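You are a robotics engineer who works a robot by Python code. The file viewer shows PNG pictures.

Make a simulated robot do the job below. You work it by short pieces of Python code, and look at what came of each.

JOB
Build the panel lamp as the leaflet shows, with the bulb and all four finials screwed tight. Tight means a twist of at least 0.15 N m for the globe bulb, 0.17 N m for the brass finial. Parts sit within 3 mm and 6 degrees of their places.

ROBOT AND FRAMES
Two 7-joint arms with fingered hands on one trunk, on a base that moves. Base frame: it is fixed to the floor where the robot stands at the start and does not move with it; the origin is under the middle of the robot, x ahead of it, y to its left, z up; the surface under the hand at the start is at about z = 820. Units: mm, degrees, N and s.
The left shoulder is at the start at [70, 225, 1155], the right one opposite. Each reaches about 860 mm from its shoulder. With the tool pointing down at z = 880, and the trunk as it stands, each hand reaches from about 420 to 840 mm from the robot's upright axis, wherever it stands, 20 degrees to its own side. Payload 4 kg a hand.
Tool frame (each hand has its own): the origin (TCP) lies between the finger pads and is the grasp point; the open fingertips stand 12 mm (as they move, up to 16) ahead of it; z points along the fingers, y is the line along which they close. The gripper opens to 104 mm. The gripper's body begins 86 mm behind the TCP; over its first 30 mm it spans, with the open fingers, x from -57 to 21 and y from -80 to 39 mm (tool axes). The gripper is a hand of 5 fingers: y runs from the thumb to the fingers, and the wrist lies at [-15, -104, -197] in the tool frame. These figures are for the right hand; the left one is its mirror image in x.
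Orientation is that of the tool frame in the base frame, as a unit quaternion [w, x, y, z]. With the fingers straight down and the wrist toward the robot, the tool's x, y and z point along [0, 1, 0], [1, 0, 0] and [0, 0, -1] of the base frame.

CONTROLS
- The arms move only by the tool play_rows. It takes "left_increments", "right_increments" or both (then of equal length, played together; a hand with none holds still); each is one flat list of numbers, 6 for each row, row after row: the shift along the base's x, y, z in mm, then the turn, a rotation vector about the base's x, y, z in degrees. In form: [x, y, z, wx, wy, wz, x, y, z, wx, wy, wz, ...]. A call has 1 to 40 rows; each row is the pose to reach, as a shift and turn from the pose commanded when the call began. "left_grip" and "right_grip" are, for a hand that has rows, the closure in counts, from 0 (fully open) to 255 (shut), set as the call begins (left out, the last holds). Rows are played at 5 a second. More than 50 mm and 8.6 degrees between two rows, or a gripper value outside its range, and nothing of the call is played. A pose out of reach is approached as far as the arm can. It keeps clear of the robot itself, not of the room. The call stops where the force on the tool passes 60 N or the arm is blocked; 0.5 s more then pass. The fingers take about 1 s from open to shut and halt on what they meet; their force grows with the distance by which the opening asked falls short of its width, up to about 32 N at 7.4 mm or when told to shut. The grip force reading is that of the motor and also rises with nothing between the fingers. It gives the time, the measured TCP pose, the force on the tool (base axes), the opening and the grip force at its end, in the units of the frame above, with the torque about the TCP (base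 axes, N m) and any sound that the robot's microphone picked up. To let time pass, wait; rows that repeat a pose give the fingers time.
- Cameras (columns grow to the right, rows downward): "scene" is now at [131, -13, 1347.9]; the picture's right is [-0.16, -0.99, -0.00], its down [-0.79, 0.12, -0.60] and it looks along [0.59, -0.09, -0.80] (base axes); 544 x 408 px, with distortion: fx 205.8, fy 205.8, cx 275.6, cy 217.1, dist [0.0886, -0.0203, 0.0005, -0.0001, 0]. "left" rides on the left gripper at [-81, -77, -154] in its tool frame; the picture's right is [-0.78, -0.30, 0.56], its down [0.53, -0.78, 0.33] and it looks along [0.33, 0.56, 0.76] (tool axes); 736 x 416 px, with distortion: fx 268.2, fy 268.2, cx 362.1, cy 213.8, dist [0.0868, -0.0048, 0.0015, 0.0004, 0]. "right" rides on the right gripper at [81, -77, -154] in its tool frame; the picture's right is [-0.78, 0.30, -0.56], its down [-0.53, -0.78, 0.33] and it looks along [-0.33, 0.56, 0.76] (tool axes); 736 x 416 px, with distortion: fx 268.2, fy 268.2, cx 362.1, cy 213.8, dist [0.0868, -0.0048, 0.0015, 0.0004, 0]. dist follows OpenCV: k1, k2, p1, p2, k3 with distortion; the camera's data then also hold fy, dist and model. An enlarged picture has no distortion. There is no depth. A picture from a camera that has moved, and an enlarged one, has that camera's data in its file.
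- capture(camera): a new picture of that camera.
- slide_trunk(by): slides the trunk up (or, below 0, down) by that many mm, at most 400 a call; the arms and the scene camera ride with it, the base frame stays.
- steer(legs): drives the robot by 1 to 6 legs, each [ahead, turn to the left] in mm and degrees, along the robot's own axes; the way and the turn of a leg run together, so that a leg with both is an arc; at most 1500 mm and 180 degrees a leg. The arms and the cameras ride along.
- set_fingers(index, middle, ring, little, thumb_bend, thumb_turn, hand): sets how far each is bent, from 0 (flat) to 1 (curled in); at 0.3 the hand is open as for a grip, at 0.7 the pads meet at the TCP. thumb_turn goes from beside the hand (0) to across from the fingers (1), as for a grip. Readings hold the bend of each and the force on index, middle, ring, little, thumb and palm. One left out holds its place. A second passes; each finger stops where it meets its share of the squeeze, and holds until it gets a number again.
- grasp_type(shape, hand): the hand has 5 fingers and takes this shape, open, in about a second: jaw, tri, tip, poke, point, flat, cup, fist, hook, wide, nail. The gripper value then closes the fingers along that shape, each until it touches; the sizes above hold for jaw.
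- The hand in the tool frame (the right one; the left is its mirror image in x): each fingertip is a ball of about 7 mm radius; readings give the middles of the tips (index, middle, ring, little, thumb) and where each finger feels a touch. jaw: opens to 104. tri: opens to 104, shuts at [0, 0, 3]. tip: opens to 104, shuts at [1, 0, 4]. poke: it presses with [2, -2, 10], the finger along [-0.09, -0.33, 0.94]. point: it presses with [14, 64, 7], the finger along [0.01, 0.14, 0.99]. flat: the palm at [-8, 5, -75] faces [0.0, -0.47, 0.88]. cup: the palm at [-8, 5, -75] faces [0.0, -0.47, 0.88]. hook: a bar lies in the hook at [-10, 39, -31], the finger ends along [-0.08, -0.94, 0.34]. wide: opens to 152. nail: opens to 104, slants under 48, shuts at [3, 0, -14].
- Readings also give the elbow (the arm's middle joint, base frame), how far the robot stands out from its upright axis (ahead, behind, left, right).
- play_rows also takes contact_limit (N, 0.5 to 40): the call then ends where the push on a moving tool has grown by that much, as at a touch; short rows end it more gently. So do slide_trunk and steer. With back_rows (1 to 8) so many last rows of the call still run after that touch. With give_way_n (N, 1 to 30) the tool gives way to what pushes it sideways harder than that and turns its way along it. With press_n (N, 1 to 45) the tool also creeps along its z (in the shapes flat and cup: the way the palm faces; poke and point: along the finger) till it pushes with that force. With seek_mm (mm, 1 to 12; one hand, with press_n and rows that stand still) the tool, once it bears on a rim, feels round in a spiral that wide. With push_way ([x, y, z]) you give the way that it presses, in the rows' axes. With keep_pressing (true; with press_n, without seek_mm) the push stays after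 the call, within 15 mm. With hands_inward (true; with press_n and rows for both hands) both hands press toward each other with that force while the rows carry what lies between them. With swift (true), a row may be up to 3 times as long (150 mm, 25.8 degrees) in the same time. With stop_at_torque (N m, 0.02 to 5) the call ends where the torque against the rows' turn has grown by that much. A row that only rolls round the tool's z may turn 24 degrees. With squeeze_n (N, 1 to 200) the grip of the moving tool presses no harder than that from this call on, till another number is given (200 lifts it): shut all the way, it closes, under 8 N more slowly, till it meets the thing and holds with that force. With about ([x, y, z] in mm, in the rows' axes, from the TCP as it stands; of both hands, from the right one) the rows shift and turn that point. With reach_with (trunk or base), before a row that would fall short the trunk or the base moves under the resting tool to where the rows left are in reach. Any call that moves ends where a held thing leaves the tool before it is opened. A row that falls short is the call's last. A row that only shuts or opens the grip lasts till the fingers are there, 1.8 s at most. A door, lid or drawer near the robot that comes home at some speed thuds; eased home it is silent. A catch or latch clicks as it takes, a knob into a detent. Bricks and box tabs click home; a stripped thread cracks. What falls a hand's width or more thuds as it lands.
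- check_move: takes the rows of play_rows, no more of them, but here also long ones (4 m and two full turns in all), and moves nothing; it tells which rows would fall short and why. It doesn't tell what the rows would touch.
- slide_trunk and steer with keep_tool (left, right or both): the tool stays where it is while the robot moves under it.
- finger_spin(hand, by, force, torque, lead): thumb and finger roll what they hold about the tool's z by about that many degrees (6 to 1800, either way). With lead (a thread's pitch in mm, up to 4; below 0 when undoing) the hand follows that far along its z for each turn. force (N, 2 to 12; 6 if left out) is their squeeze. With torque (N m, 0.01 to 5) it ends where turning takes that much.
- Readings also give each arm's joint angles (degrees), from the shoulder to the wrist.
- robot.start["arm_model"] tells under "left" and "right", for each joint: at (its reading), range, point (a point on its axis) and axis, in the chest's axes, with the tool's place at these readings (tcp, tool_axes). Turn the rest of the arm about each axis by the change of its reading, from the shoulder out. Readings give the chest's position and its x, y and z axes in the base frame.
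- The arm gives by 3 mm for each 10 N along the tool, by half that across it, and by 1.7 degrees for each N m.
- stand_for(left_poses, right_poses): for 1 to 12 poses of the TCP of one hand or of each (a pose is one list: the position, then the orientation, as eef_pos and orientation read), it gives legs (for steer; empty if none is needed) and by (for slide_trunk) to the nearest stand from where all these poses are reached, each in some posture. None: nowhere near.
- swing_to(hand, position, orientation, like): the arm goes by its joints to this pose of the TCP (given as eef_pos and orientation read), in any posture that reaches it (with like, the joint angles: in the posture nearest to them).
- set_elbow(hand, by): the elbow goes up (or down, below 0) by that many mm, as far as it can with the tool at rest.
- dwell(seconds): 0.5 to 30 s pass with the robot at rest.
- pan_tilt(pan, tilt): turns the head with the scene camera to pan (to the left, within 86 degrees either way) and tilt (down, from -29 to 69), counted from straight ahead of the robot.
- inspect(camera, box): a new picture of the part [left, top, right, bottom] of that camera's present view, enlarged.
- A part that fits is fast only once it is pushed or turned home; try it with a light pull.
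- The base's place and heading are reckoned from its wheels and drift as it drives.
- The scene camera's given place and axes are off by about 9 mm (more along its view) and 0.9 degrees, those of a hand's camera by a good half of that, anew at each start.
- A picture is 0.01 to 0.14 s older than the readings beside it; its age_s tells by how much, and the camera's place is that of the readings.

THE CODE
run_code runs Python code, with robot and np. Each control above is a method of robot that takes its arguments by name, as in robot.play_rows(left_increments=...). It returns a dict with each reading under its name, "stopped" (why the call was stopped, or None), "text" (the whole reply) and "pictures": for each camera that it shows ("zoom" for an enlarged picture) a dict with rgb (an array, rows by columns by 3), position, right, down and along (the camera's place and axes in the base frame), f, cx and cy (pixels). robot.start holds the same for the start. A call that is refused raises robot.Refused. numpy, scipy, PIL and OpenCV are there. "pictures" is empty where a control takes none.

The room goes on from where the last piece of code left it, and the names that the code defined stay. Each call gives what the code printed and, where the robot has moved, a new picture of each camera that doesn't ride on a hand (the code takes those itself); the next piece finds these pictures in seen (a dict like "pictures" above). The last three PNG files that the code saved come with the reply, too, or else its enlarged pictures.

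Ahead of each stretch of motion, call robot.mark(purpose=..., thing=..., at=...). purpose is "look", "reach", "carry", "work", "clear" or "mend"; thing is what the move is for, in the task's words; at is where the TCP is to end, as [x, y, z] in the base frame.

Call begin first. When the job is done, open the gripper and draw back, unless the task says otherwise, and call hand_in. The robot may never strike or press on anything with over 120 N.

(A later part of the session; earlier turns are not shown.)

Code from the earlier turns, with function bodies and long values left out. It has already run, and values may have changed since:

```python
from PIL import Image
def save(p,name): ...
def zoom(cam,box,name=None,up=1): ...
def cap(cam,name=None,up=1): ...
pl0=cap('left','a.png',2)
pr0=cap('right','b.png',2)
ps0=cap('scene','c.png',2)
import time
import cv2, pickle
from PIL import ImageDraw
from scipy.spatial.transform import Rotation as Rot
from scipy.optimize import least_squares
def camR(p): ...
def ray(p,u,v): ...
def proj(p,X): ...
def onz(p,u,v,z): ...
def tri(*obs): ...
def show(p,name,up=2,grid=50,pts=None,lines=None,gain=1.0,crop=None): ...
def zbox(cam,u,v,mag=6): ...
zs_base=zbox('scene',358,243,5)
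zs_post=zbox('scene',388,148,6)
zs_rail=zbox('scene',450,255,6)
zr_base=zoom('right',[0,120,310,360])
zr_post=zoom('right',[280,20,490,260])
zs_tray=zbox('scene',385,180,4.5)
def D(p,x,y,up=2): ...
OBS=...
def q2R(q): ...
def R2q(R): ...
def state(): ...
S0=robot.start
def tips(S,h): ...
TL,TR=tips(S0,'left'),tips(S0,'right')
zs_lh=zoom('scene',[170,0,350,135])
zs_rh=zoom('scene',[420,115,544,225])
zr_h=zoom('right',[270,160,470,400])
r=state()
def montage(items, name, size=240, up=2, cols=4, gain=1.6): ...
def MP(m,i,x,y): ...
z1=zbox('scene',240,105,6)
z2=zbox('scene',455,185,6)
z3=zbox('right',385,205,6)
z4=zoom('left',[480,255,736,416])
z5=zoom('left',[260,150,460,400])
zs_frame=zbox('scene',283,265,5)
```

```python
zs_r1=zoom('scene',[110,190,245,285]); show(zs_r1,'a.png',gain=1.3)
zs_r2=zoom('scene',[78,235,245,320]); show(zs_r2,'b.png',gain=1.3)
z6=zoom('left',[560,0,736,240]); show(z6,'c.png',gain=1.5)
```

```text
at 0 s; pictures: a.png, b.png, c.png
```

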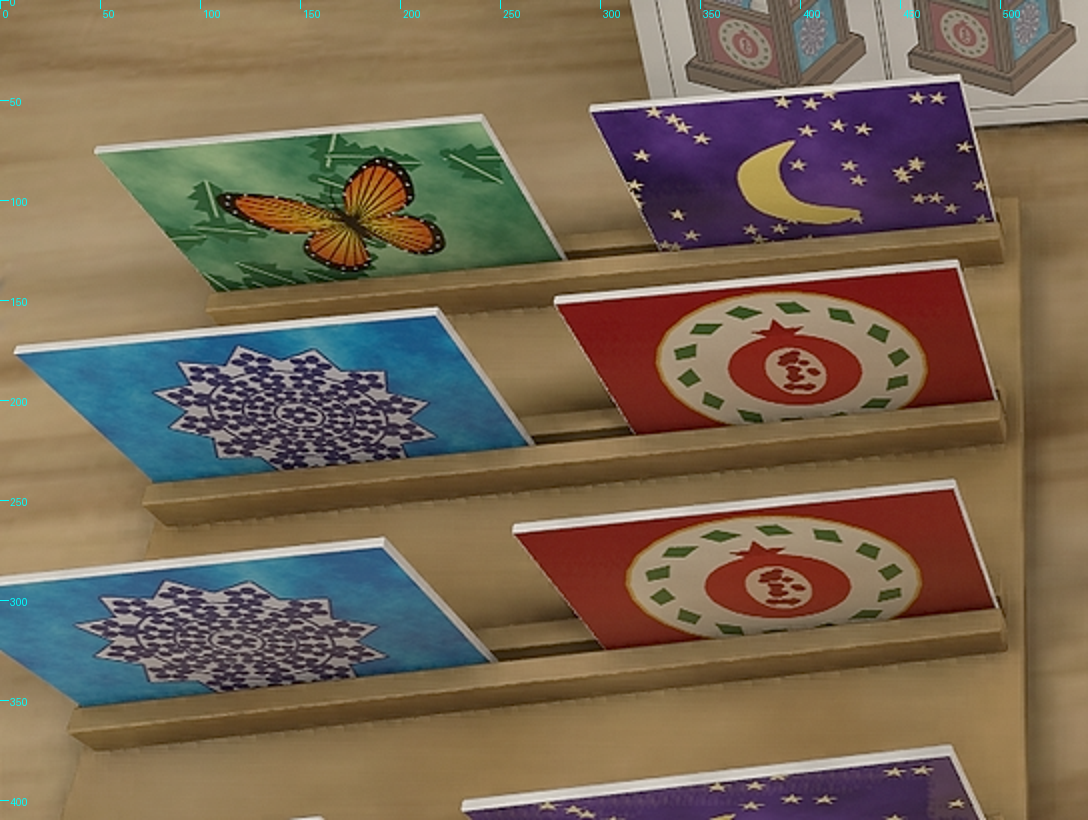

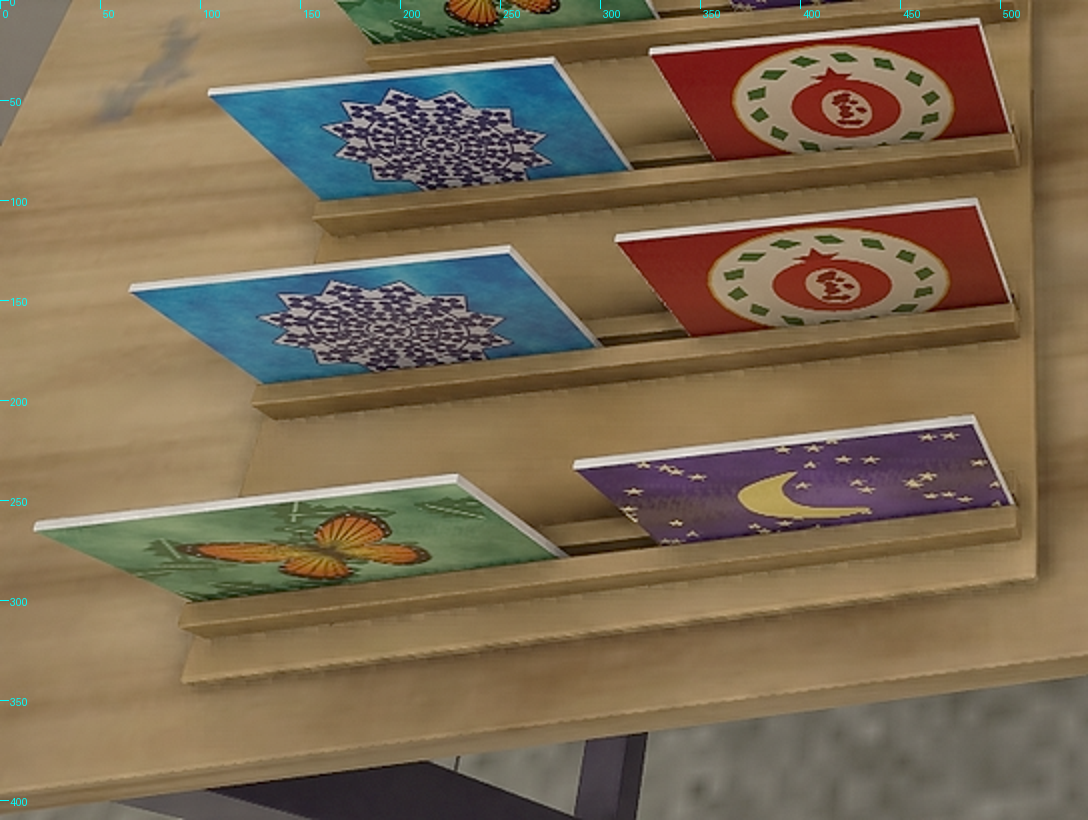

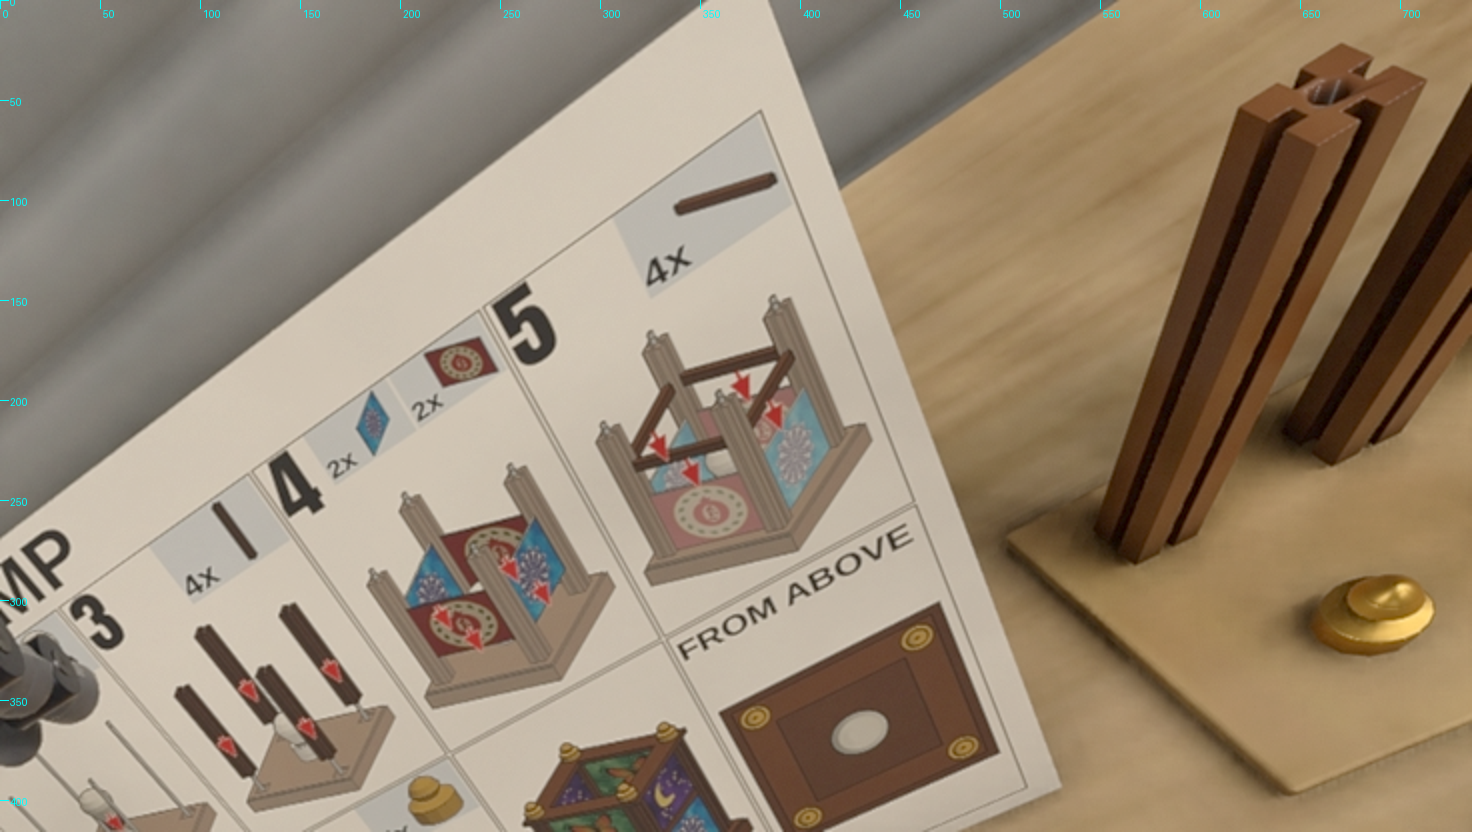

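```python
from scipy.sparse import lil_matrix
def tag(p,cam): p['cam']=cam; return p
for p in [ps0,zs_base,zs_post,zs_rail,zs_tray,zs_lh,zs_rh,z1,z2,zs_frame,zs_r1,zs_r2]: tag(p,'scene')
for p in [pr0,zr_base,zr_post,zr_h,z3]: tag(p,'right')
for p in [pl0,z4,z5,z6]: tag(p,'left')
_zoom0=zoom; _cap0=cap
def zoom(cam,box,name=None,up=1): return tag(_zoom0(cam,box,name,up),cam)
def cap(cam,name=None,up=1): return tag(_cap0(cam,name,up),cam)
CAL={c:np.zeros(6) for c in('scene','left','right')}
def orth(R):
    U,_,V=np.linalg.svd(R); return U@V
def cor(p,cal=None):
    c=(cal or CAL)[p['cam']]; R=orth(camR(p)); q=dict(p)
    q['position']=np.array(p['position'])+R.T@c[:3]
    R2=Rot.from_rotvec(np.radians(c[3:])).as_matrix()@R
    q['right'],q['down'],q['along']=R2; q['cam']=None; return q
_ray,_proj=ray,proj
def ray(p,u,v): return _ray(cor(p) if p.get('cam') else p,u,v)
def proj(p,X): return _proj(cor(p) if p.get('cam') else p,X)
def add(k,*o): OBS.setdefault(k,[]).extend(o)
add('FL++',D(z4,1101,325)); add('FL+-',D(z4,1222,285)); add('FL--',D(z4,1318,390)); add('FL-+',D(z4,1192,429))
add('p1',D(z6,1329,93)); add('p1b-+',D(z6,1136,564)); add('p1b--',D(z6,1196,535)); add('f1',D(z6,1412,590)); add('trayNL',D(z6,1290,793))
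add('hFR',D(z4,943,721),D(zs_frame,728,172),D(zr_base,253,128))
add('frFR',D(z4,968,624),D(zs_frame,771,124),D(zr_base,348,132))
add('frFL',D(z4,250,799),D(zs_frame,213,167))
add('friFR',D(z4,920,808),D(zs_frame,690,216),D(zr_base,160,129))
add('moonF-',D(z5,1005,661),D(zs_r1,959,77))
add('red2-',D(z4,75,795),D(zs_r1,958,263))
add('f2',D(z3,117,136)); add('f4',D(z3,845,757),D(z2,105,395))
add('rodNR',D(z2,432,622),D(zr_h,302,468))
KNOWN={}
def addtip(k,X,*o): KNOWN[k]=(np.array(X),1.0); add(k,*o)
addtip('L0lit',TL[3],D(z1,369,127)); addtip('L0ring',TL[2],D(z1,478,237),D(z5,577,243)); addtip('L0mid',TL[1],D(z1,577,258),D(z5,639,214)); addtip('L0th',TL[4],D(z1,702,590),D(z5,862,745)); addtip('L0ind',TL[0],D(z5,692,175))
addtip('R0ind',TR[0],D(z2,277,190),D(z3,562,360)); addtip('R0mid',TR[1],D(z2,366,185),D(z3,750,493)); addtip('R0ring',TR[2],D(z2,468,155),D(z3,962,592)); addtip('R0th',TR[4],D(z2,787,703),D(zr_h,553,738))
SAMEZ=[['FL++','FL+-','FL--','FL-+','FR++','FR--','FR-+','NL++','NL--','NL-+','NR++','NR--','NR-+'],['p1','p2','p3','p4'],['f1','f2','f4'],['rodFR','rodNR'],['hFR','frFR','frFL','friFR']]
def BA(verbose=True,skip=()):
    global PTS
    names=[k for k,o in OBS.items() if (len(o)>1 or k in KNOWN) and k not in skip]
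    X0=[KNOWN[k][0] if k in KNOWN else tri(*OBS[k])[0] for k in names]
    cams=['scene','left','right']
    pre=[]
    for i,k in enumerate(names):
        for (p,u,v) in OBS[k]:
            o,d=_ray(p,u,v); R=orth(camR(p)); c=camR(p)@d
            sig=max(1.2/p['f'],0.0008)*(3 if k in KNOWN else 1)
            pre.append((i,cams.index(p['cam']),o,R,c[:2]/c[2],sig))
    I=np.array([q[0] for q in pre]);C=np.array([q[1] for q in pre]);O=np.array([q[2] for q in pre]);RR=np.array([q[3] for q in pre]);XY=np.array([q[4] for q in pre]);SG=np.array([q[5] for q in pre])
    def res(x,parts=False):
        cal=x[:18].reshape(3,6); P=x[18:].reshape(-1,3)
        dR=Rot.from_rotvec(np.radians(cal[:,3:])).as_matrix()
        c=np.einsum('nij,nj->ni',RR,P[I]-O)-cal[C,:3]; c=np.einsum('nij,nj->ni',dR[C],c)
        e=(c[:,:2]/c[:,2:]-XY)
        if parts: return e*c[:,2:]
        r=[(e/SG[:,None]).ravel(),(cal/np.array([[6,6,9,.6,.6,.6],[4,4,5,.4,.4,.4],[4,4,5,.4,.4,.4]])).ravel()]
        for i,k in enumerate(names):
            if k in KNOWN: r.append((P[i]-KNOWN[k][0])/KNOWN[k][1])
        for g in SAMEZ:
            z=np.array([P[names.index(k),2] for k in g if k in names])
            if len(z)>1: r.append((z-z.mean())/0.2)
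        return np.concatenate(r)
    x0=np.concatenate([CAL[c] for c in cams]+X0)
    s=least_squares(res,x0,loss='soft_l1',f_scale=2)
    for i,c in enumerate(cams): CAL[c]=s.x[6*i:6*i+6]
    PTS={k:s.x[18+3*i:21+3*i] for i,k in enumerate(names)}
    cov=np.sqrt(np.diag(np.linalg.inv(s.jac.T@s.jac)))
    for i,c in enumerate(cams): print(c,CAL[c],'+-',cov[6*i:6*i+6])
    e=np.linalg.norm(res(s.x,True),axis=1); print('rms',np.sqrt((e**2).mean()))
    if verbose:
        for i,k in enumerate(names): print(k,PTS[k],e[I==i])
BA()
```

```text
scene [ 1.03  4.97  7.28 -0.14 -0.36  0.27] +- [2.06 1.76 1.32 0.2  0.2  0.14]
left [ 0.53 -1.12  3.36 -0.25  0.37 -0.33] +- [1.23 1.34 1.38 0.26 0.22 0.18]
right [ 6.06 -0.32  5.29 -0.16  0.53 -0.36] +- [1.06 0.98 1.27 0.21 0.24 0.15]
rms 3.9894201844465482
FL++ [ 471.92 -204.93  853.41] [0.49 0.19]
FL+- [ 470.96 -225.54  853.41] [0.59 0.67 0.28]
FL-- [ 450.43 -224.76  853.43] [0.07 0.5  0.09]
FL-+ [ 451.2  -204.26  853.42] [0.19 0.82 0.32]
FR++ [ 467.03 -335.26  853.4 ] [0.47 0.62]
FR-- [ 445.7  -354.12  853.42] [0.13 0.23]
FR-+ [ 446.75 -333.91  853.42] [0.12 0.15]
NL++ [ 342.12 -200.31  853.42] [0.2  0.16]
NL-- [ 320.85 -219.81  853.42] [0.09 0.1 ]
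NL-+ [ 321.57 -199.57  853.4 ] [0.13 0.09]
NR++ [ 337.51 -329.68  853.42] [0.31 0.46]
NR-- [ 316.04 -349.66  853.41] [0.29 0.42]
NR-+ [ 316.86 -329.19  853.41] [0.16 0.16]
sock [ 393.23 -276.8   886.23] [0.16 0.21]
rodFR [ 456.07 -344.22 1060.5 ] [0.16 0.11]
rodNR [ 326.94 -339.98 1060.49] [0.55 0.15 0.28 0.27]
p1 [ 638.21 -323.18 1026.33] [0.65 0.62 0.49]
p2 [ 634.98 -382.5  1026.38] [0.16 0.42]
p3 [ 632.48 -442.06 1026.39] [0.17 0.4 ]
p4 [ 630.25 -501.52 1026.4 ] [0.39 1.16]
f1 [ 573.44 -339.49  857.98] [2.11 1.55 1.59]
f2 [ 572.71 -398.14  857.89] [2.52 2.65 0.48]
f4 [ 555.35 -539.54  857.92] [2.32 2.02 0.4  0.75]
trayNL [ 540.27 -290.16  827.1 ] [0.47 0.39 0.49]
p1b-+ [ 629.55 -313.75  828.91] [0.41 0.35 0.45]
p1b-- [ 628.05 -332.12  830.06] [1.2  0.76 0.67]
hFR [ 416.28 -136.06  829.92] [0.13 0.28 0.18]
frFR [ 430.14 -151.87  829.88] [0.36 0.33 0.75]
frFL [440.08   7.26 829.91] [0.32 0.41]
friFR [ 403.83 -122.12  829.93] [0.12 0.6  0.5 ]
moonF- [529.42  45.44 916.68] [27.65  1.8 ]
red2- [457.71  24.72 906.96] [ 1.26 26.3 ]
L0lit [ 612.75   10.9  1164.42] [0.87]
L0ring [ 616.3    -4.01 1145.01] [0.85 1.82]
L0mid [ 614.5   -20.89 1141.66] [1.02 1.84]
L0th [ 495.44  -32.45 1143.2 ] [0.13 0.89]
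L0ind [ 613.73  -38.25 1142.69] [1.7]
R0ind [ 429.3  -389.55 1048.4 ] [1.06 0.15]
R0mid [ 430.17 -407.08 1047.33] [0.29 0.07]
R0ring [ 430.24 -423.1  1051.71] [0.6  0.06]
R0th [ 311.47 -395.15 1048.97] [1.26 2.18]
at 0 s; pictures: none, as the robot has not moved
```

```python
for k in('moonF-','red2-','f1','f2','f4'): OBS.pop(k)
add('moonF-',D(z5,930,661),D(zs_r1,959,77))
SAMEZ[2]=[]
BA()
def oz(p,x,y,z): return onz(*D(p,x,y),z)
zt=PTS['moonF-'][2]
print('panels top corners')
PAN={'bfF':(zs_r1,(96,149),(482,117)),'moF':(zs_r1,(590,108),(959,77)),'bl2':(zs_r1,(15,350),(437,311)),'rd2':(zs_r1,(555,299),(958,263)),
'bl1':(zs_r2,(130,288),(510,249)),'rd1':(zs_r2,(615,237),(975,201)),'bfN':(zs_r2,(34,526),(457,478)),'moN':(zs_r2,(573,464),(973,419))}
for k,(p,a,b) in PAN.items():
    A,B=oz(p,*a,zt),oz(p,*b,zt); print(k,A,B,np.linalg.norm(A-B).round(1))
print('frame',[oz(zs_frame,*q,830) for q in[(267,208),(728,172),(286,679),(817,630),(213,167),(771,124),(227,749),(888,687),(317,246),(690,216),(338,621),(756,583)]])
print('rail near',[oz(zs_rail,*q,833) for q in[(351,575),(381,613),(762,449),(793,486)]])
print('rail 2',[oz(zs_tray,*q,833) for q in[(757,652),(779,674),(1009,584),(1026,604)]])
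print('rail 3',[oz(z2,*q,833) for q in[(548,412),(531,428),(205,220),(186,232)]])
print('rail 4',[oz(zs_post,*q,833) for q in[(470,400),(455,418),(630,516),(612,530)]])
```

```text
scene [ 2.23  4.77  6.51 -0.11 -0.19  0.27] +- [2.17 1.84 1.35 0.21 0.21 0.14]
left [ 0.57 -0.06  4.96 -0.42  0.27 -0.22] +- [1.2  1.33 1.33 0.27 0.22 0.18]
right [ 5.56 -0.37  5.85 -0.12  0.39 -0.34] +- [1.06 0.98 1.28 0.21 0.24 0.16]
rms 0.5118209554232005
FL++ [ 472.83 -205.3   851.89] [0.24 0.1 ]
FL+- [ 471.85 -225.95  851.88] [0.43 0.58 0.3 ]
FL-- [ 451.31 -225.16  851.89] [0.19 0.44 0.11]
FL-+ [ 452.08 -204.63  851.89] [0.4  0.82 0.29]
FR++ [ 468.01 -335.81  851.86] [0.56 0.78]
FR-- [ 446.63 -354.72  851.88] [0.01 0.01]
FR-+ [ 447.67 -334.47  851.88] [0.17 0.29]
NL++ [ 342.7  -200.68  851.89] [0.18 0.14]
NL-- [ 321.36 -220.22  851.89] [0.12 0.15]
NL-+ [ 322.09 -199.95  851.87] [0.15 0.09]
NR++ [ 338.07 -330.28  851.89] [0.37 0.52]
NR-- [ 316.54 -350.31  851.89] [0.24 0.37]
NR-+ [ 317.35 -329.8   851.88] [0.09 0.11]
sock [ 393.88 -277.25  884.95] [0.11 0.15]
rodFR [ 456.   -344.26 1060.43] [0.26 0.25]
rodNR [ 327.04 -340.06 1060.45] [0.53 0.09 0.36 0.35]
p1 [ 639.16 -323.53 1025.36] [0.34 0.44 0.26]
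p2 [ 636.46 -383.08 1025.37] [0.18 0.43]
p3 [ 633.93 -442.72 1025.38] [0.06 0.14]
p4 [ 631.65 -502.21 1025.39] [0.24 0.79]
trayNL [ 541.28 -290.73  825.62] [0.44 0.56 0.35]
p1b-+ [ 630.75 -314.4   827.47] [0.55 0.58 0.31]
p1b-- [ 629.21 -332.83  828.68] [0.46 0.82 0.37]
hFR [ 417.2  -136.34  827.92] [0.09 0.16 0.22]
frFR [ 431.08 -152.19  827.87] [0.2  0.08 0.71]
frFL [441.13   7.33 827.89] [0.24 0.29]
friFR [ 404.74 -122.37  827.92] [0.17 0.45 0.6 ]
L0lit [ 612.82   10.97 1164.65] [0.58]
L0ring [ 616.26   -3.98 1145.11] [0.42 0.9 ]
L0mid [ 614.46  -20.86 1141.75] [0.59 1.04]
L0th [ 495.63  -32.58 1143.27] [0.3  0.71]
L0ind [ 613.6   -38.27 1142.58] [1.16]
R0ind [ 429.26 -389.58 1048.31] [1.23 0.2 ]
R0mid [ 430.15 -407.09 1047.24] [0.43 0.08]
R0ring [ 430.23 -423.09 1051.61] [0.49 0.01]
R0th [ 311.52 -395.12 1048.96] [1.25 2.  ]
moonF- [531.43  47.65 915.43] [0.52 0.34]
panels top corners
bfF [541.19 316.85 915.43] [536.93 198.97 915.43] 118.0
moF [535.73 165.31 915.43] [531.67  47.94 915.43] 117.4
bl2 [465.03 319.41 915.43] [461.01 201.46 915.43] 118.0
rd2 [460.26 167.76 915.43] [455.78  49.89 915.43] 118.0
bl1 [389.27 321.84 915.43] [385.34 203.89 915.43] 118.0
rd1 [384.69 170.53 915.43] [380.42  53.05 915.43] 117.6
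bfN [313.69 324.42 915.43] [309.66 206.34 915.43] 118.2
moN [308.79 173.09 915.43] [304.65  55.13 915.43] 118.0
frame [array([424.25,  -6.34, 830.  ]), array([ 416.23, -135.91,  830.  ]), array([294.63,   1.48, 830.  ]), array([ 286.69, -128.1 ,  830.  ]), array([439.68,   7.45, 830.  ]), array([ 429.88, -151.71,  830.  ]), array([280.49,  16.89, 830.  ]), array([ 270.74, -141.55,  830.  ]), array([410.32, -18.79, 830.  ]), array([ 404.05, -122.26,  830.  ]), array([306.66, -12.53, 830.  ]), array([ 300.34, -116.08,  830.  ])]
rail near [array([ 288.96, -439.43,  833.  ]), array([ 280.28, -440.7 ,  833.  ]), array([ 302.15, -545.16,  833.  ]), array([ 293.23, -545.82,  833.  ])]
rail 2 [array([ 487.88, -491.34,  833.  ]), array([ 477.53, -493.67,  833.  ]), array([ 503.97, -597.88,  833.  ]), array([ 494.29, -598.12,  833.  ])]
rail 3 [array([ 553.3 , -685.77,  833.  ]), array([ 548.25, -676.97,  833.  ]), array([ 642.59, -636.39,  833.  ]), array([ 638.44, -627.71,  833.  ])]
rail 4 [array([ 792.56, -547.97,  833.  ]), array([ 783.83, -538.48,  833.  ]), array([ 726.31, -571.  ,  833.  ]), array([ 720.46, -561.79,  833.  ])]
at 0 s; pictures: none, as the robot has not moved
```

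```python
AM=robot.start['arm_model']
def FK(h,q,chest=(0,0,1154.6),yaw=0):
    m=AM[h]; R=np.eye(3); t=np.zeros(3); P=[]
    for i in range(7):
        a=np.array(m['axis'][i]);p=np.array(m['point'][i]); P.append(R@p+t)
        Ri=Rot.from_rotvec(a/np.linalg.norm(a)*np.radians(q[i]-m['at'][i])).as_matrix()
        t=R@(p-Ri@p)+t; R=R@Ri
    Rc=Rot.from_euler('z',yaw,degrees=True).as_matrix(); c=np.array(chest)
    return Rc@(R@np.array(m['tcp'])+t)+c, Rc@R@np.array(m['tool_axes']).T, np.array(P)@Rc.T+c
def Rz(a): return Rot.from_euler('z',a,degrees=True).as_matrix()
def Rv(v): return Rot.from_rotvec(np.radians(np.array(v,float))).as_matrix()
RD=np.array([[0,1,0],[1,0,0],[0,0,-1.]]).T
def down(yaw): return Rz(yaw)@RD
def IKs(h,pos,R,chest=(0,0,1154.6),yaw=0,n=12,q0=None,seed=0):
    lo,hi=np.array(AM[h]['range']).T; rs=np.random.RandomState(seed); out=[]
    mid=(lo+hi)/2; half=(hi-lo)/2
    def f(q):
        p,Rq,_=FK(h,q,chest,yaw)
        return np.concatenate([p-pos,Rot.from_matrix(Rq@R.T).as_rotvec()*200,0.5*((q-mid)/half)**3])
    for k in range(n):
        s=least_squares(f,np.clip(q0,lo+1,hi-1) if (q0 is not None and k==0) else lo+(hi-lo)*rs.uniform(.15,.85,7),bounds=(lo,hi),max_nfev=60)
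        if np.linalg.norm(s.fun[:6])<1 and not any(np.abs(s.x-o).max()<15 for o in out): out.append(s.x)
    return out
def margin(h,q):
    lo,hi=np.array(AM[h]['range']).T; return np.minimum(q-lo,hi-q).min()
def pose(p,R): return list(map(float,p))+list(map(float,R2q(R)))
tests={
'bulb':('right',[615,-560,905],-2),
'sock':('right',[394,-277,930],-12),
'postgrab':('right',[632,-502,1015],-2),
'postNLhigh':('right',[332,-210,1260],-2),
'postNLhigh90':('right',[332,-210,1260],88),
'postNRhigh':('right',[327,-340,1260],-2),
'postFLhigh':('right',[462,-215,1260],-2),
'postNLlow':('right',[332,-210,1036],-2),
'rail1':('right',[291,-493,830],7),
'rail4':('right',[738,-562,830],-72),
'finNL':('right',[332,-210,1060],-2),
'Lpan':('left',[307,114,905],-2),
'LpanNear':('left',[330,-275,1140],-2),
'LpanNearLow':('left',[330,-275,935],-2),
'LpanRight':('left',[392,-342,1140],-92),
'RpanN':('right',[307,114,905],-2),
'RpanF':('right',[539,258,905],-2),
}
for k,(h,p,y) in tests.items():
    r=robot.stand_for(**{h+'_poses':[pose(p,down(y))]})
    print(k,r['text'].replace('\n',' | '))
```

```text
bulb legs: [[75.0, 0.0]] | by: 0.0
sock legs: [] | by: 100.0
postgrab legs: [[0.0, -90.0], [75.0, 0.0], [0.0, 90.0]] | by: 0.0
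postNLhigh legs: [] | by: 0.0
postNLhigh90 legs: [] | by: 0.0
postNRhigh legs: [] | by: 0.0
postFLhigh legs: [] | by: 0.0
postNLlow legs: [] | by: -100.0
rail1 legs: [] | by: 0.0
rail4 legs: [[0.0, -26.6], [167.7, 0.0], [0.0, 26.6]] | by: 0.0
finNL legs: [] | by: -100.0
Lpan legs: [] | by: 200.0
LpanNear legs: [[0.0, -90.0], [75.0, 0.0], [0.0, 90.0]] | by: 0.0
LpanNearLow legs: [[0.0, -90.0], [75.0, 0.0], [0.0, 90.0]] | by: 0.0
LpanRight legs: [[0.0, -45.0], [106.1, 0.0], [0.0, 45.0]] | by: 0.0
RpanN legs: [] | by: 0.0
RpanF legs: [[0.0, 45.0], [106.1, 0.0], [0.0, -45.0]] | by: 0.0
at 0 s; pictures: scene
```

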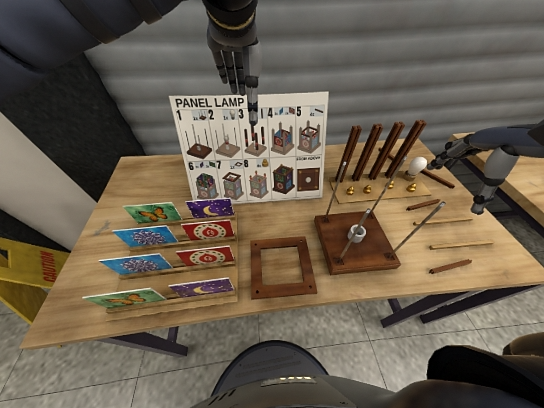

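```python
t0=time.time()
for k,(h,p,y) in tests.items():
    for tr in(0,150):
        ss=IKs(h,np.array(p,float),down(y),chest=(0,0,1154.6+tr),n=6)
        ss.sort(key=lambda q:-margin(h,q))
        print(k,tr,[ (np.round(q).astype(int).tolist(),int(margin(h,q)),np.round(FK(h,q,(0,0,1154.6+tr))[2][3]).astype(int).tolist()) for q in ss[:2]])
print(time.time()-t0)
```

```text
bulb 0 [([47, 58, -25, 64, 64, -66, -9], 48, [213, -501, 1044]), ([87, 7, 97, 64, 126, 72, 102], 30, [394, -285, 1138])]
bulb 150 [([35, 43, -9, 51, 54, -55, -23], 48, [225, -450, 1118]), ([38, 49, -24, 51, 64, -49, -19], 48, [219, -470, 1141])]
sock 0 []
sock 150 [([30, 71, -67, 134, 15, -72, 85], 9, [138, -531, 1202]), ([-12, 40, -11, 134, 11, -81, 45], 9, [36, -433, 1050])]
postgrab 0 [([61, 56, -29, 71, 59, -81, 1], 34, [248, -492, 1078]), ([117, 3, 121, 71, 90, 57, 105], 26, [367, -261, 1296])]
postgrab 150 [([42, 52, -23, 70, 55, -65, -1], 50, [223, -480, 1161]), ([71, -1, 78, 70, 146, 78, 114], 18, [383, -238, 1200])]
postNLhigh 0 [([6, 129, 50, 123, 123, -82, 58], 17, [60, -470, 1376]), ([145, 58, -81, 123, -69, 106, -110], 9, [179, -493, 1314])]
postNLhigh 150 []
postNLhigh90 0 [([135, 63, -86, 106, -34, 92, 153], 18, [187, -510, 1273]), ([116, 61, -62, 106, 139, -98, -19], 17, [225, -504, 1241])]
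postNLhigh90 150 [([108, 76, -77, 126, -48, 79, 149], 17, [164, -540, 1340]), ([81, 72, -47, 126, 127, -86, -25], 17, [188, -533, 1300])]
postNRhigh 0 [([30, 118, 21, 119, 119, -88, 36], 25, [6, -513, 1303]), ([138, 77, -73, 119, 106, -114, 47], 1, [129, -541, 1230])]
postNRhigh 150 [([58, 111, -24, 141, -79, 75, -137], 2, [-16, -535, 1380]), ([-16, 82, 63, 141, 94, -100, 47], 2, [71, -554, 1277])]
postFLhigh 0 [([137, 51, -90, 106, -83, 96, -123], 18, [223, -469, 1317]), ([132, 51, -85, 106, 95, -99, 57], 15, [234, -468, 1307])]
postFLhigh 150 [([119, 60, -92, 126, -98, 87, -112], 17, [228, -501, 1393]), ([107, 60, -78, 126, 79, -93, 67], 17, [244, -500, 1363])]
postNLlow 0 []
postNLlow 150 []
rail1 0 [([31, 118, -83, 122, -132, 0, -140], 21, [1, -525, 1274]), ([-33, 29, 55, 122, 65, -81, -27], 21, [-72, -399, 912])]
rail1 150 [([-30, 20, 41, 105, -121, 63, 137], 35, [-72, -352, 1034]), ([-22, 12, 49, 105, 52, -74, -51], 34, [-36, -308, 1003])]
rail4 0 []
rail4 150 []
finNL 0 []
finNL 150 []
Lpan 0 []
Lpan 150 [([-26, 9, -28, 140, -20, -79, 24], 4, [-57, 270, 1003]), ([-3, 35, -52, 140, -14, -89, 57], 4, [66, 400, 1024])]
LpanNear 0 []
LpanNear 150 []
LpanNearLow 0 []
LpanNearLow 150 []
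LpanRight 0 []
LpanRight 150 []
RpanN 0 [([97, -13, -103, 120, 63, -100, 135], 10, [385, -132, 1190]), ([106, -15, -107, 120, -112, 92, -41], 7, [373, -120, 1235])]
RpanN 150 [([71, -11, -118, 108, -144, 99, -48], 11, [370, -142, 1194]), ([-9, -14, -59, 108, -46, -91, 47], 9, [28, -130, 991])]
RpanF 0 []
RpanF 150 []
18.006652116775513
at 0 s; pictures: none, as the robot has not moved
```

```python
def zero(h):
    m=AM[h]; R=np.eye(3); t=np.zeros(3); P=[];A=[]
    for i in range(7):
        a=np.array(m['axis'][i]);p=np.array(m['point'][i]); P.append(R@p+t); A.append(R@a)
        Ri=Rot.from_rotvec(a/np.linalg.norm(a)*np.radians(0-m['at'][i])).as_matrix()
        t=R@(p-Ri@p)+t; R=R@Ri
    return np.array(P),np.array(A),R@np.array(m['tcp'])+t,R@np.array(m['tool_axes']).T
for h in('left','right'):
    for a in zero(h): print(np.round(a,3))
```

```text
[[  69.8   155.2     0.1 ]
 [  69.72  225.2     0.11]
 [  69.77  225.19  -98.89]
 [  89.84  225.18 -329.9 ]
 [  69.84  225.16 -429.12]
 [  69.92  225.16 -639.92]
 [  69.92  225.14 -694.9 ]]
[[ 0. -1.  0.]
 [ 1.  0.  0.]
 [-0.  0.  1.]
 [ 0. -1.  0.]
 [-0.  0.  1.]
 [-0. -1.  0.]
 [-0.  0.  1.]]
[  34.69  210.12 -860.3 ]
[[ 0.   0.8 -0.6]
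 [ 1.  -0.  -0. ]
 [-0.  -0.6 -0.8]]
[[  69.8  -154.8     0.1 ]
 [  69.79 -224.8     0.1 ]
 [  69.87 -224.78  -98.91]
 [  89.9  -224.8  -329.93]
 [  69.95 -224.85 -429.09]
 [  69.89 -224.91 -639.95]
 [  69.9  -224.91 -694.93]]
[[ 0. -1.  0.]
 [-1.  0. -0.]
 [ 0. -0. -1.]
 [-0. -1.  0.]
 [ 0. -0. -1.]
 [-0. -1.  0.]
 [-0. -0. -1.]]
[  34.56 -209.92 -860.26]
[[ 0.   0.8 -0.6]
 [ 1.  -0.   0. ]
 [-0.  -0.6 -0.8]]
at 0 s; pictures: none, as the robot has not moved
```

```python
import warnings; warnings.filterwarnings('ignore')
R0T=np.array([[0,.7986,-.6019],[1,0,0],[0,-.6019,-.7986]])
E0=np.array([20,0,-330.]);F0=np.array([-20,0,-310.])
Q4=np.linspace(2,144,300); 
def Ry_(a): return Rot.from_euler('y',a,degrees=True).as_matrix()
D4=np.array([np.linalg.norm(E0+Ry_(-a)@F0) for a in Q4]); i4=np.argmax(D4)
PSI=np.radians(np.arange(0,360,6))
def AIK(h,pos,R,stand=(0,0,0,0)):
    # stand: x,y,heading,trunk ; returns q (n,7), elbow (n,3), margin
    s=1 if h=='left' else -1; Rc=Rz(stand[2]); c=np.array([stand[0],stand[1],1154.6+stand[3]])
    Wb=np.array(pos)+R@np.array([15*s,-104.4,-197.3]); W=Rc.T@(Wb-c)-np.array([69.8,225*s,0]); d=np.linalg.norm(W)
    if d>D4[i4]-3 or d<D4[-1]: return np.zeros((0,7)),np.zeros((0,3)),np.zeros(0)
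    q4=np.interp(-d,-D4[i4:],Q4[i4:]); w0=E0+Ry_(-q4)@F0
    ax=np.cross(w0,W); R1=Rot.from_rotvec(ax/np.linalg.norm(ax)*np.arctan2(np.linalg.norm(ax),w0@W))
    Rs=Rot.from_rotvec(np.outer(PSI,W/d))*R1
    e=Rs.as_euler('YXZ',degrees=True); M=Rs.as_matrix()
    Rw=Rot.from_matrix(np.einsum('nji,jk->nik',M@Ry_(-q4),Rc.T@R@R0T.T)).as_euler('ZYZ',degrees=True)
    wrap=lambda a:(a+180)%360-180
    out=[]
    for e_ in(e,np.stack([wrap(e[:,0]+180),wrap(180-e[:,1]),wrap(e[:,2]+180)],1)):
        for w_ in(Rw,np.stack([wrap(Rw[:,0]+180),-Rw[:,1],wrap(Rw[:,2]+180)],1)):
            out.append(np.stack([-e_[:,0],s*e_[:,1],s*e_[:,2],np.full(len(e),q4),s*w_[:,0],-w_[:,1],s*w_[:,2]],1))
    q=np.concatenate(out); el=np.tile((M@E0+np.array([69.8,225*s,0]))@Rc.T+c,(4,1))
    lo,hi=np.array(AM[h]['range']).T; mg=np.minimum(q-lo,hi-q).min(1); ok=mg>0
    return q[ok],el[ok],mg[ok]
q,el,mg=AIK('right',S0['right_eef_pos'],q2R(S0['right_orientation'])); i=np.argmin(np.abs(q-S0['right_joint angles']).max(1)); print(q[i],el[i])
q,el,mg=AIK('left',S0['left_eef_pos'],q2R(S0['left_orientation'])); i=np.argmin(np.abs(q-S0['left_joint angles']).max(1)); print(q[i],el[i])
def best(h,p,yaw,stand):
    q,el,mg=AIK(h,np.array(p,float),down(yaw) if np.isscalar(yaw) else yaw,stand)
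    if not len(q): return -1
    # keep the wrist branch in use at the start
    ok=(q[:,5]<0) if h=='right' else (q[:,5]>0)
    return int(mg[ok].max()) if ok.any() else -1
t0=time.time()
for st in[(0,0,0),(-60,0,0),(-120,0,0),(-200,0,0)]:
    print('stand',st)
    for k,(h,p,y) in tests.items():
        print('  ',k,[best(h,p,y,st+(tr,)) for tr in(-100,0,100,200,290)])
print(time.time()-t0)
```

```text
[ 32.2  129.01 -32.27 134.31 100.11 -38.27  29.27] [ -22.14 -488.16 1332.35]
[ 104.97   11.11  -75.34   87.73 -112.28   98.72 -107.76] [ 384.92  269.59 1244.1 ]
stand (0, 0, 0)
   bulb [55, 62, 55, 38, -1]
   sock [-1, -1, 4, 16, 31]
   postgrab [44, 53, 62, 63, 52]
   postNLhigh [13, 21, 3, -1, -1]
   postNLhigh90 [11, 20, 23, 13, 10]
   postNRhigh [19, 25, 9, -1, -1]
   postFLhigh [15, 23, 23, 13, 10]
   postNLlow [0, -1, -1, -1, 5]
   rail1 [16, 21, 32, 39, 42]
   rail4 [-1, -1, -1, -1, -1]
   finNL [3, -1, -1, -1, 1]
   Lpan [-1, -1, -1, 4, 7]
   LpanNear [-1, -1, -1, -1, -1]
   LpanNearLow [-1, -1, -1, -1, -1]
   LpanRight [-1, -1, -1, -1, -1]
   RpanN [13, 10, 11, 18, 23]
   RpanF [-1, -1, -1, -1, -1]
stand (-60, 0, 0)
   bulb [40, 40, 29, -1, -1]
   sock [10, 9, 14, 25, 39]
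   postgrab [39, 48, 49, 41, 19]
   postNLhigh [12, 20, 11, 0, -1]
   postNLhigh90 [12, 22, 30, 25, 21]
   postNRhigh [19, 28, 16, 6, 2]
   postFLhigh [21, 26, 34, 25, 22]
   postNLlow [8, -1, -1, 2, 13]
   rail1 [22, 26, 37, 50, 53]
   rail4 [-1, -1, -1, -1, -1]
   finNL [11, 0, -1, 0, 9]
   Lpan [-1, -1, 5, 0, 0]
   LpanNear [-1, -1, -1, -1, -1]
   LpanNearLow [-1, -1, -1, -1, -1]
   LpanRight [-1, -1, -1, -1, -1]
   RpanN [18, 16, 16, 20, 22]
   RpanF [-1, -1, -1, -1, -1]
stand (-120, 0, 0)
   bulb [-1, -1, -1, -1, -1]
   sock [22, 21, 26, 36, 50]
   postgrab [-1, -1, -1, -1, -1]
   postNLhigh [15, 22, 21, 11, 8]
   postNLhigh90 [11, 21, 29, 37, 34]
   postNRhigh [18, 28, 25, 16, 12]
   postFLhigh [25, 32, 39, 38, 35]
   postNLlow [18, 10, 8, 13, 22]
   rail1 [29, 34, 44, 59, 61]
   rail4 [-1, -1, -1, -1, -1]
   finNL [21, 11, 7, 11, 19]
   Lpan [7, 7, 12, 1, -1]
   LpanNear [-1, -1, -1, -1, -1]
   LpanNearLow [-1, -1, -1, -1, -1]
   LpanRight [-1, -1, -1, -1, -1]
   RpanN [21, 20, 21, 23, 20]
   RpanF [-1, -1, -1, -1, -1]
stand (-200, 0, 0)
   bulb [-1, -1, -1, -1, -1]
   sock [40, 39, 43, 53, 64]
   postgrab [-1, -1, -1, -1, -1]
   postNLhigh [22, 28, 36, 27, 24]
   postNLhigh90 [3, 19, 28, 37, 43]
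   postNRhigh [20, 27, 34, 31, 28]
   postFLhigh [24, 36, 41, 45, 48]
   postNLlow [33, 26, 24, 28, 37]
   rail1 [42, 46, 56, 68, 44]
   rail4 [-1, -1, -1, -1, -1]
   finNL [36, 27, 24, 27, 34]
   Lpan [22, 22, 19, 8, 0]
   LpanNear [-1, -1, -1, -1, -1]
   LpanNearLow [-1, -1, -1, -1, -1]
   LpanRight [-1, -1, -1, -1, -1]
   RpanN [23, 23, 23, 21, 16]
   RpanF [-1, -1, -1, -1, -1]
0.27179622650146484
at 0 s; pictures: none, as the robot has not moved
```

```python
C0=np.array([394.5,-277.5]); LY=-2.0
def L(u,v,z): 
    return np.array([*(C0+Rz(LY)[:2,:2]@[u,v]),z])
def req_panels(h):
    R=[]
    for p in[(307,114),(312,265),(534,107),(539,258)]: R.append([[((*p,903),-2),((*p,1000),-2)]])
    for (u,v,ys) in[(-65,0,(-2,178)),(65,0,(-2,178)),(0,65,(88,-92)),(0,-65,(88,-92))]:
        R.append([[(L(u,v,z),y) for z in(930,1040,1160)] for y in ys])
    return R
def req_right():
    R=[[[((615,-560,905),y),((615,-560,1000),y)] for y in(-2,-30)]]
    R.append([[(L(0,0,z),y) for z in(925,1150)] for y in(-14,76,-104)])
    for p in[(632,-502),(639,-323)]: R.append([[((*p,z),-2) for z in(1012,1270)]])
    for u,v in[(-65,65),(-65,-65),(65,65)]: R.append([[(L(u,v,z),y) for z in(1035,1150,1270)] for y in(-2,88,-92)])
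    return R
def req_rails():
    R=[]
    for p,y in[((291,-493),7),((491,-545),9),((595,-657),-61),((738,-562),-70)]: R.append([[((*p,830),yy)] for yy in(y,y+180)])
    for (u,v,ys) in[(-65,0,(-2,178)),(65,0,(-2,178)),(0,65,(88,-92)),(0,-65,(88,-92))]:
        R.append([[(L(u,v,z),y) for z in(950,1060)] for y in ys])
    return R
def score(h,R,st,trs):
    return [max(max(min(best(h,p,y,st+(tr,)) for p,y in alt) for alt in r) for tr in trs) for r in R]
t0=time.time()
def search(h,R,xs,ys,hs,trs=(0,120,240)):
    out=[]
    for x in xs:
        for y in ys:
            for hd in hs:
                s=score(h,R,(x,y,hd),trs); out.append((min(s),(x,y,hd),s))
    out.sort(key=lambda a:-a[0]); return out
o=search('left',req_panels('left'),(-200,-100,0),(-200,-100,0),(-40,-20,0)); [print(a) for a in o[:8]]; print(time.time()-t0)
o=search('right',req_panels('right'),(-200,-100,0),(0,100,200),(0,20,40)); [print(a) for a in o[:8]]; print(time.time()-t0)
```

```text
(20, (-200, -200, -40), [22, 38, 41, 44, 26, 26, 38, 20])
(15, (-200, -200, 0), [23, 26, 19, 30, 29, 20, 37, 15])
(14, (-200, -200, -20), [14, 35, 35, 43, 28, 34, 37, 32])
(13, (-100, -200, -40), [13, 29, 31, 41, 32, 22, 16, 17])
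(11, (-100, -200, -20), [11, 32, 35, 39, 31, 32, 21, 15])
(9, (0, -200, -40), [9, 32, 19, 37, 17, 31, 13, 20])
(7, (-200, -100, -20), [7, 20, 37, 31, 33, 33, 32, 30])
(6, (-100, -200, 0), [6, 25, 37, 22, 27, 27, 31, 26])
1.64644193649292
(26, (-200, 0, 40), [26, 30, 52, 43, 26, 32, 31, 31])
(22, (-200, 100, 20), [28, 34, 49, 33, 22, 48, 37, 27])
(20, (-200, 200, 20), [20, 32, 57, 47, 36, 51, 27, 37])
(18, (-100, 200, 0), [18, 26, 48, 27, 26, 50, 34, 21])
(16, (-100, 0, 20), [23, 16, 40, 21, 24, 21, 31, 34])
(16, (-100, 100, 20), [16, 26, 46, 38, 23, 28, 39, 30])
(15, (-200, 100, 40), [15, 28, 56, 49, 25, 42, 27, 42])
(14, (-100, 0, 40), [16, 25, 41, 41, 26, 24, 20, 14])
3.3906357288360596
at 0 s; pictures: none, as the robot has not moved
```

```python
t0=time.time()
o=search('right',req_right(),(-120,-60,0),(-200,-100,0),(-20,0,20)); [print(a) for a in o[:10]]; print([a for a in o if a[1][1]==0]); print(time.time()-t0)
o=search('right',req_rails(),(-120,-60,0),(-300,-200,-100,0),(-20,0,20,35),trs=(-100,30,160)); [print(a) for a in o[:10]]; print([a for a in o if a[1][1]==0]); print(time.time()-t0)
```

```text
(32, (-120, -200, 0), [54, 43, 39, 32, 36, 32, 44])
(25, (0, -100, -20), [56, 35, 45, 32, 25, 27, 41])
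(22, (-120, 0, 20), [47, 37, 28, 48, 22, 30, 36])
(22, (-60, 0, 0), [51, 36, 34, 51, 22, 29, 39])
(22, (0, 0, -20), [45, 40, 22, 40, 26, 34, 38])
(21, (-120, -100, 0), [45, 44, 21, 39, 33, 36, 41])
(21, (-60, -100, 0), [56, 30, 53, 48, 21, 23, 43])
(21, (0, -200, -20), [52, 35, 40, 21, 29, 24, 28])
(20, (-60, -200, 0), [62, 30, 49, 44, 24, 20, 48])
(18, (-120, -200, 20), [64, 26, 49, 44, 20, 18, 47])
[(22, (-120, 0, 20), [47, 37, 28, 48, 22, 30, 36]), (22, (-60, 0, 0), [51, 36, 34, 51, 22, 29, 39]), (22, (0, 0, -20), [45, 40, 22, 40, 26, 34, 38]), (12, (-60, 0, 20), [58, 26, 50, 43, 12, 26, 36]), (12, (0, 0, 0), [61, 24, 51, 48, 12, 23, 37]), (2, (0, 0, 20), [55, 16, 47, 39, 2, 16, 24]), (-1, (-120, 0, -20), [-1, 42, -1, -1, 39, 32, 41]), (-1, (-120, 0, 0), [-1, 49, -1, 32, 35, 32, 36]), (-1, (-60, 0, -20), [-1, 49, -1, -1, 39, 32, 41])]
2.3164737224578857
(23, (0, -300, 0), [34, 41, 44, 30, 32, 29, 35, 23])
(22, (-120, -300, 35), [36, 46, 57, 32, 31, 22, 28, 22])
(22, (0, -200, 0), [34, 47, 52, 34, 34, 25, 26, 22])
(20, (-60, -300, 20), [39, 41, 49, 30, 35, 25, 29, 20])
(20, (-60, -200, 20), [30, 48, 59, 36, 28, 23, 21, 20])
(20, (0, -100, 0), [26, 58, 51, 20, 28, 22, 23, 26])
(19, (-120, -200, 35), [26, 46, 55, 21, 25, 19, 24, 26])
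(19, (-60, -100, 20), [26, 52, 58, 23, 24, 19, 20, 25])
(13, (-60, -100, 35), [29, 44, 55, 43, 15, 29, 13, 21])
(13, (0, 0, 20), [35, 49, 54, 38, 13, 23, 14, 27])
[(13, (0, 0, 20), [35, 49, 54, 38, 13, 23, 14, 27]), (8, (0, 0, 35), [32, 42, 53, 47, 8, 28, 11, 13]), (-1, (-120, 0, -20), [64, 32, -1, -1, 27, 51, 41, 35]), (-1, (-120, 0, 0), [52, 62, -1, -1, 19, 37, 48, 40]), (-1, (-120, 0, 20), [38, 52, -1, -1, 24, 25, 36, 36]), (-1, (-120, 0, 35), [35, 43, 23, -1, 27, 24, 30, 25]), (-1, (-60, 0, -20), [54, 57, -1, -1, 21, 43, 47, 39]), (-1, (-60, 0, 0), [45, 70, 28, -1, 20, 25, 36, 42]), (-1, (-60, 0, 20), [35, 55, 50, -1, 26, 19, 25, 30]), (-1, (-60, 0, 35), [38, 47, 51, -1, 19, 28, 21, 16]), (-1, (0, 0, -20), [46, 67, -1, -1, 24, 29, 41, 41]), (-1, (0, 0, 0), [39, 65, 49, -1, 20, 18, 25, 35])]
4.332235336303711
at 0 s; pictures: none, as the robot has not moved
```

```python
t0=time.time()
RA=req_panels('right')+req_right()+req_rails()[:3]
o=search('right',RA,(-160,-140,-120,-100),(-30,0,30),(15,20,25,30),trs=(0,100,200)); [print(a) for a in o[:8]]; print(time.time()-t0)
zs_bulb=zbox('scene',415,170,6); show(zs_bulb,'a.png',up=4,crop=(170,90,420,330),grid=20,gain=1.1)
zl=zoom('scene',[205,105,240,145]); show(zl,'b.png',up=2)
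zl=zoom('scene',[160,85,340,215]); 
print(oz(z6,1061,786,822),oz(zs_r1,975,126,822))
```

```text
(18, (-120, -30, 25), [24, 19, 42, 22, 22, 18, 31, 33, 52, 33, 47, 43, 18, 27, 33, 38, 52, 28])
(16, (-120, -30, 30), [24, 23, 42, 31, 27, 18, 28, 31, 54, 32, 48, 45, 16, 20, 35, 39, 48, 30])
(16, (-100, 0, 20), [24, 16, 42, 21, 20, 18, 31, 33, 50, 34, 45, 43, 18, 26, 33, 37, 56, 20])
(16, (-100, 0, 25), [22, 20, 40, 30, 26, 19, 29, 34, 55, 33, 46, 40, 16, 24, 34, 39, 51, 25])
(15, (-100, -30, 25), [24, 17, 41, 23, 26, 20, 26, 35, 56, 29, 48, 41, 15, 25, 35, 37, 51, 39])
(15, (-100, 0, 30), [19, 23, 40, 36, 24, 21, 27, 27, 52, 30, 48, 46, 15, 16, 33, 39, 47, 26])
(14, (-100, -30, 30), [22, 21, 39, 31, 26, 21, 24, 28, 53, 28, 48, 47, 14, 17, 35, 38, 47, 40])
(12, (-100, -30, 20), [26, 12, 39, 14, 21, 18, 29, 37, 54, 31, 45, 44, 17, 27, 34, 35, 55, 36])
7.518512964248657
[ 574.03 -246.69  822.  ] [593.08  56.25 822.  ]
at 0 s; pictures: a.png, b.png
```

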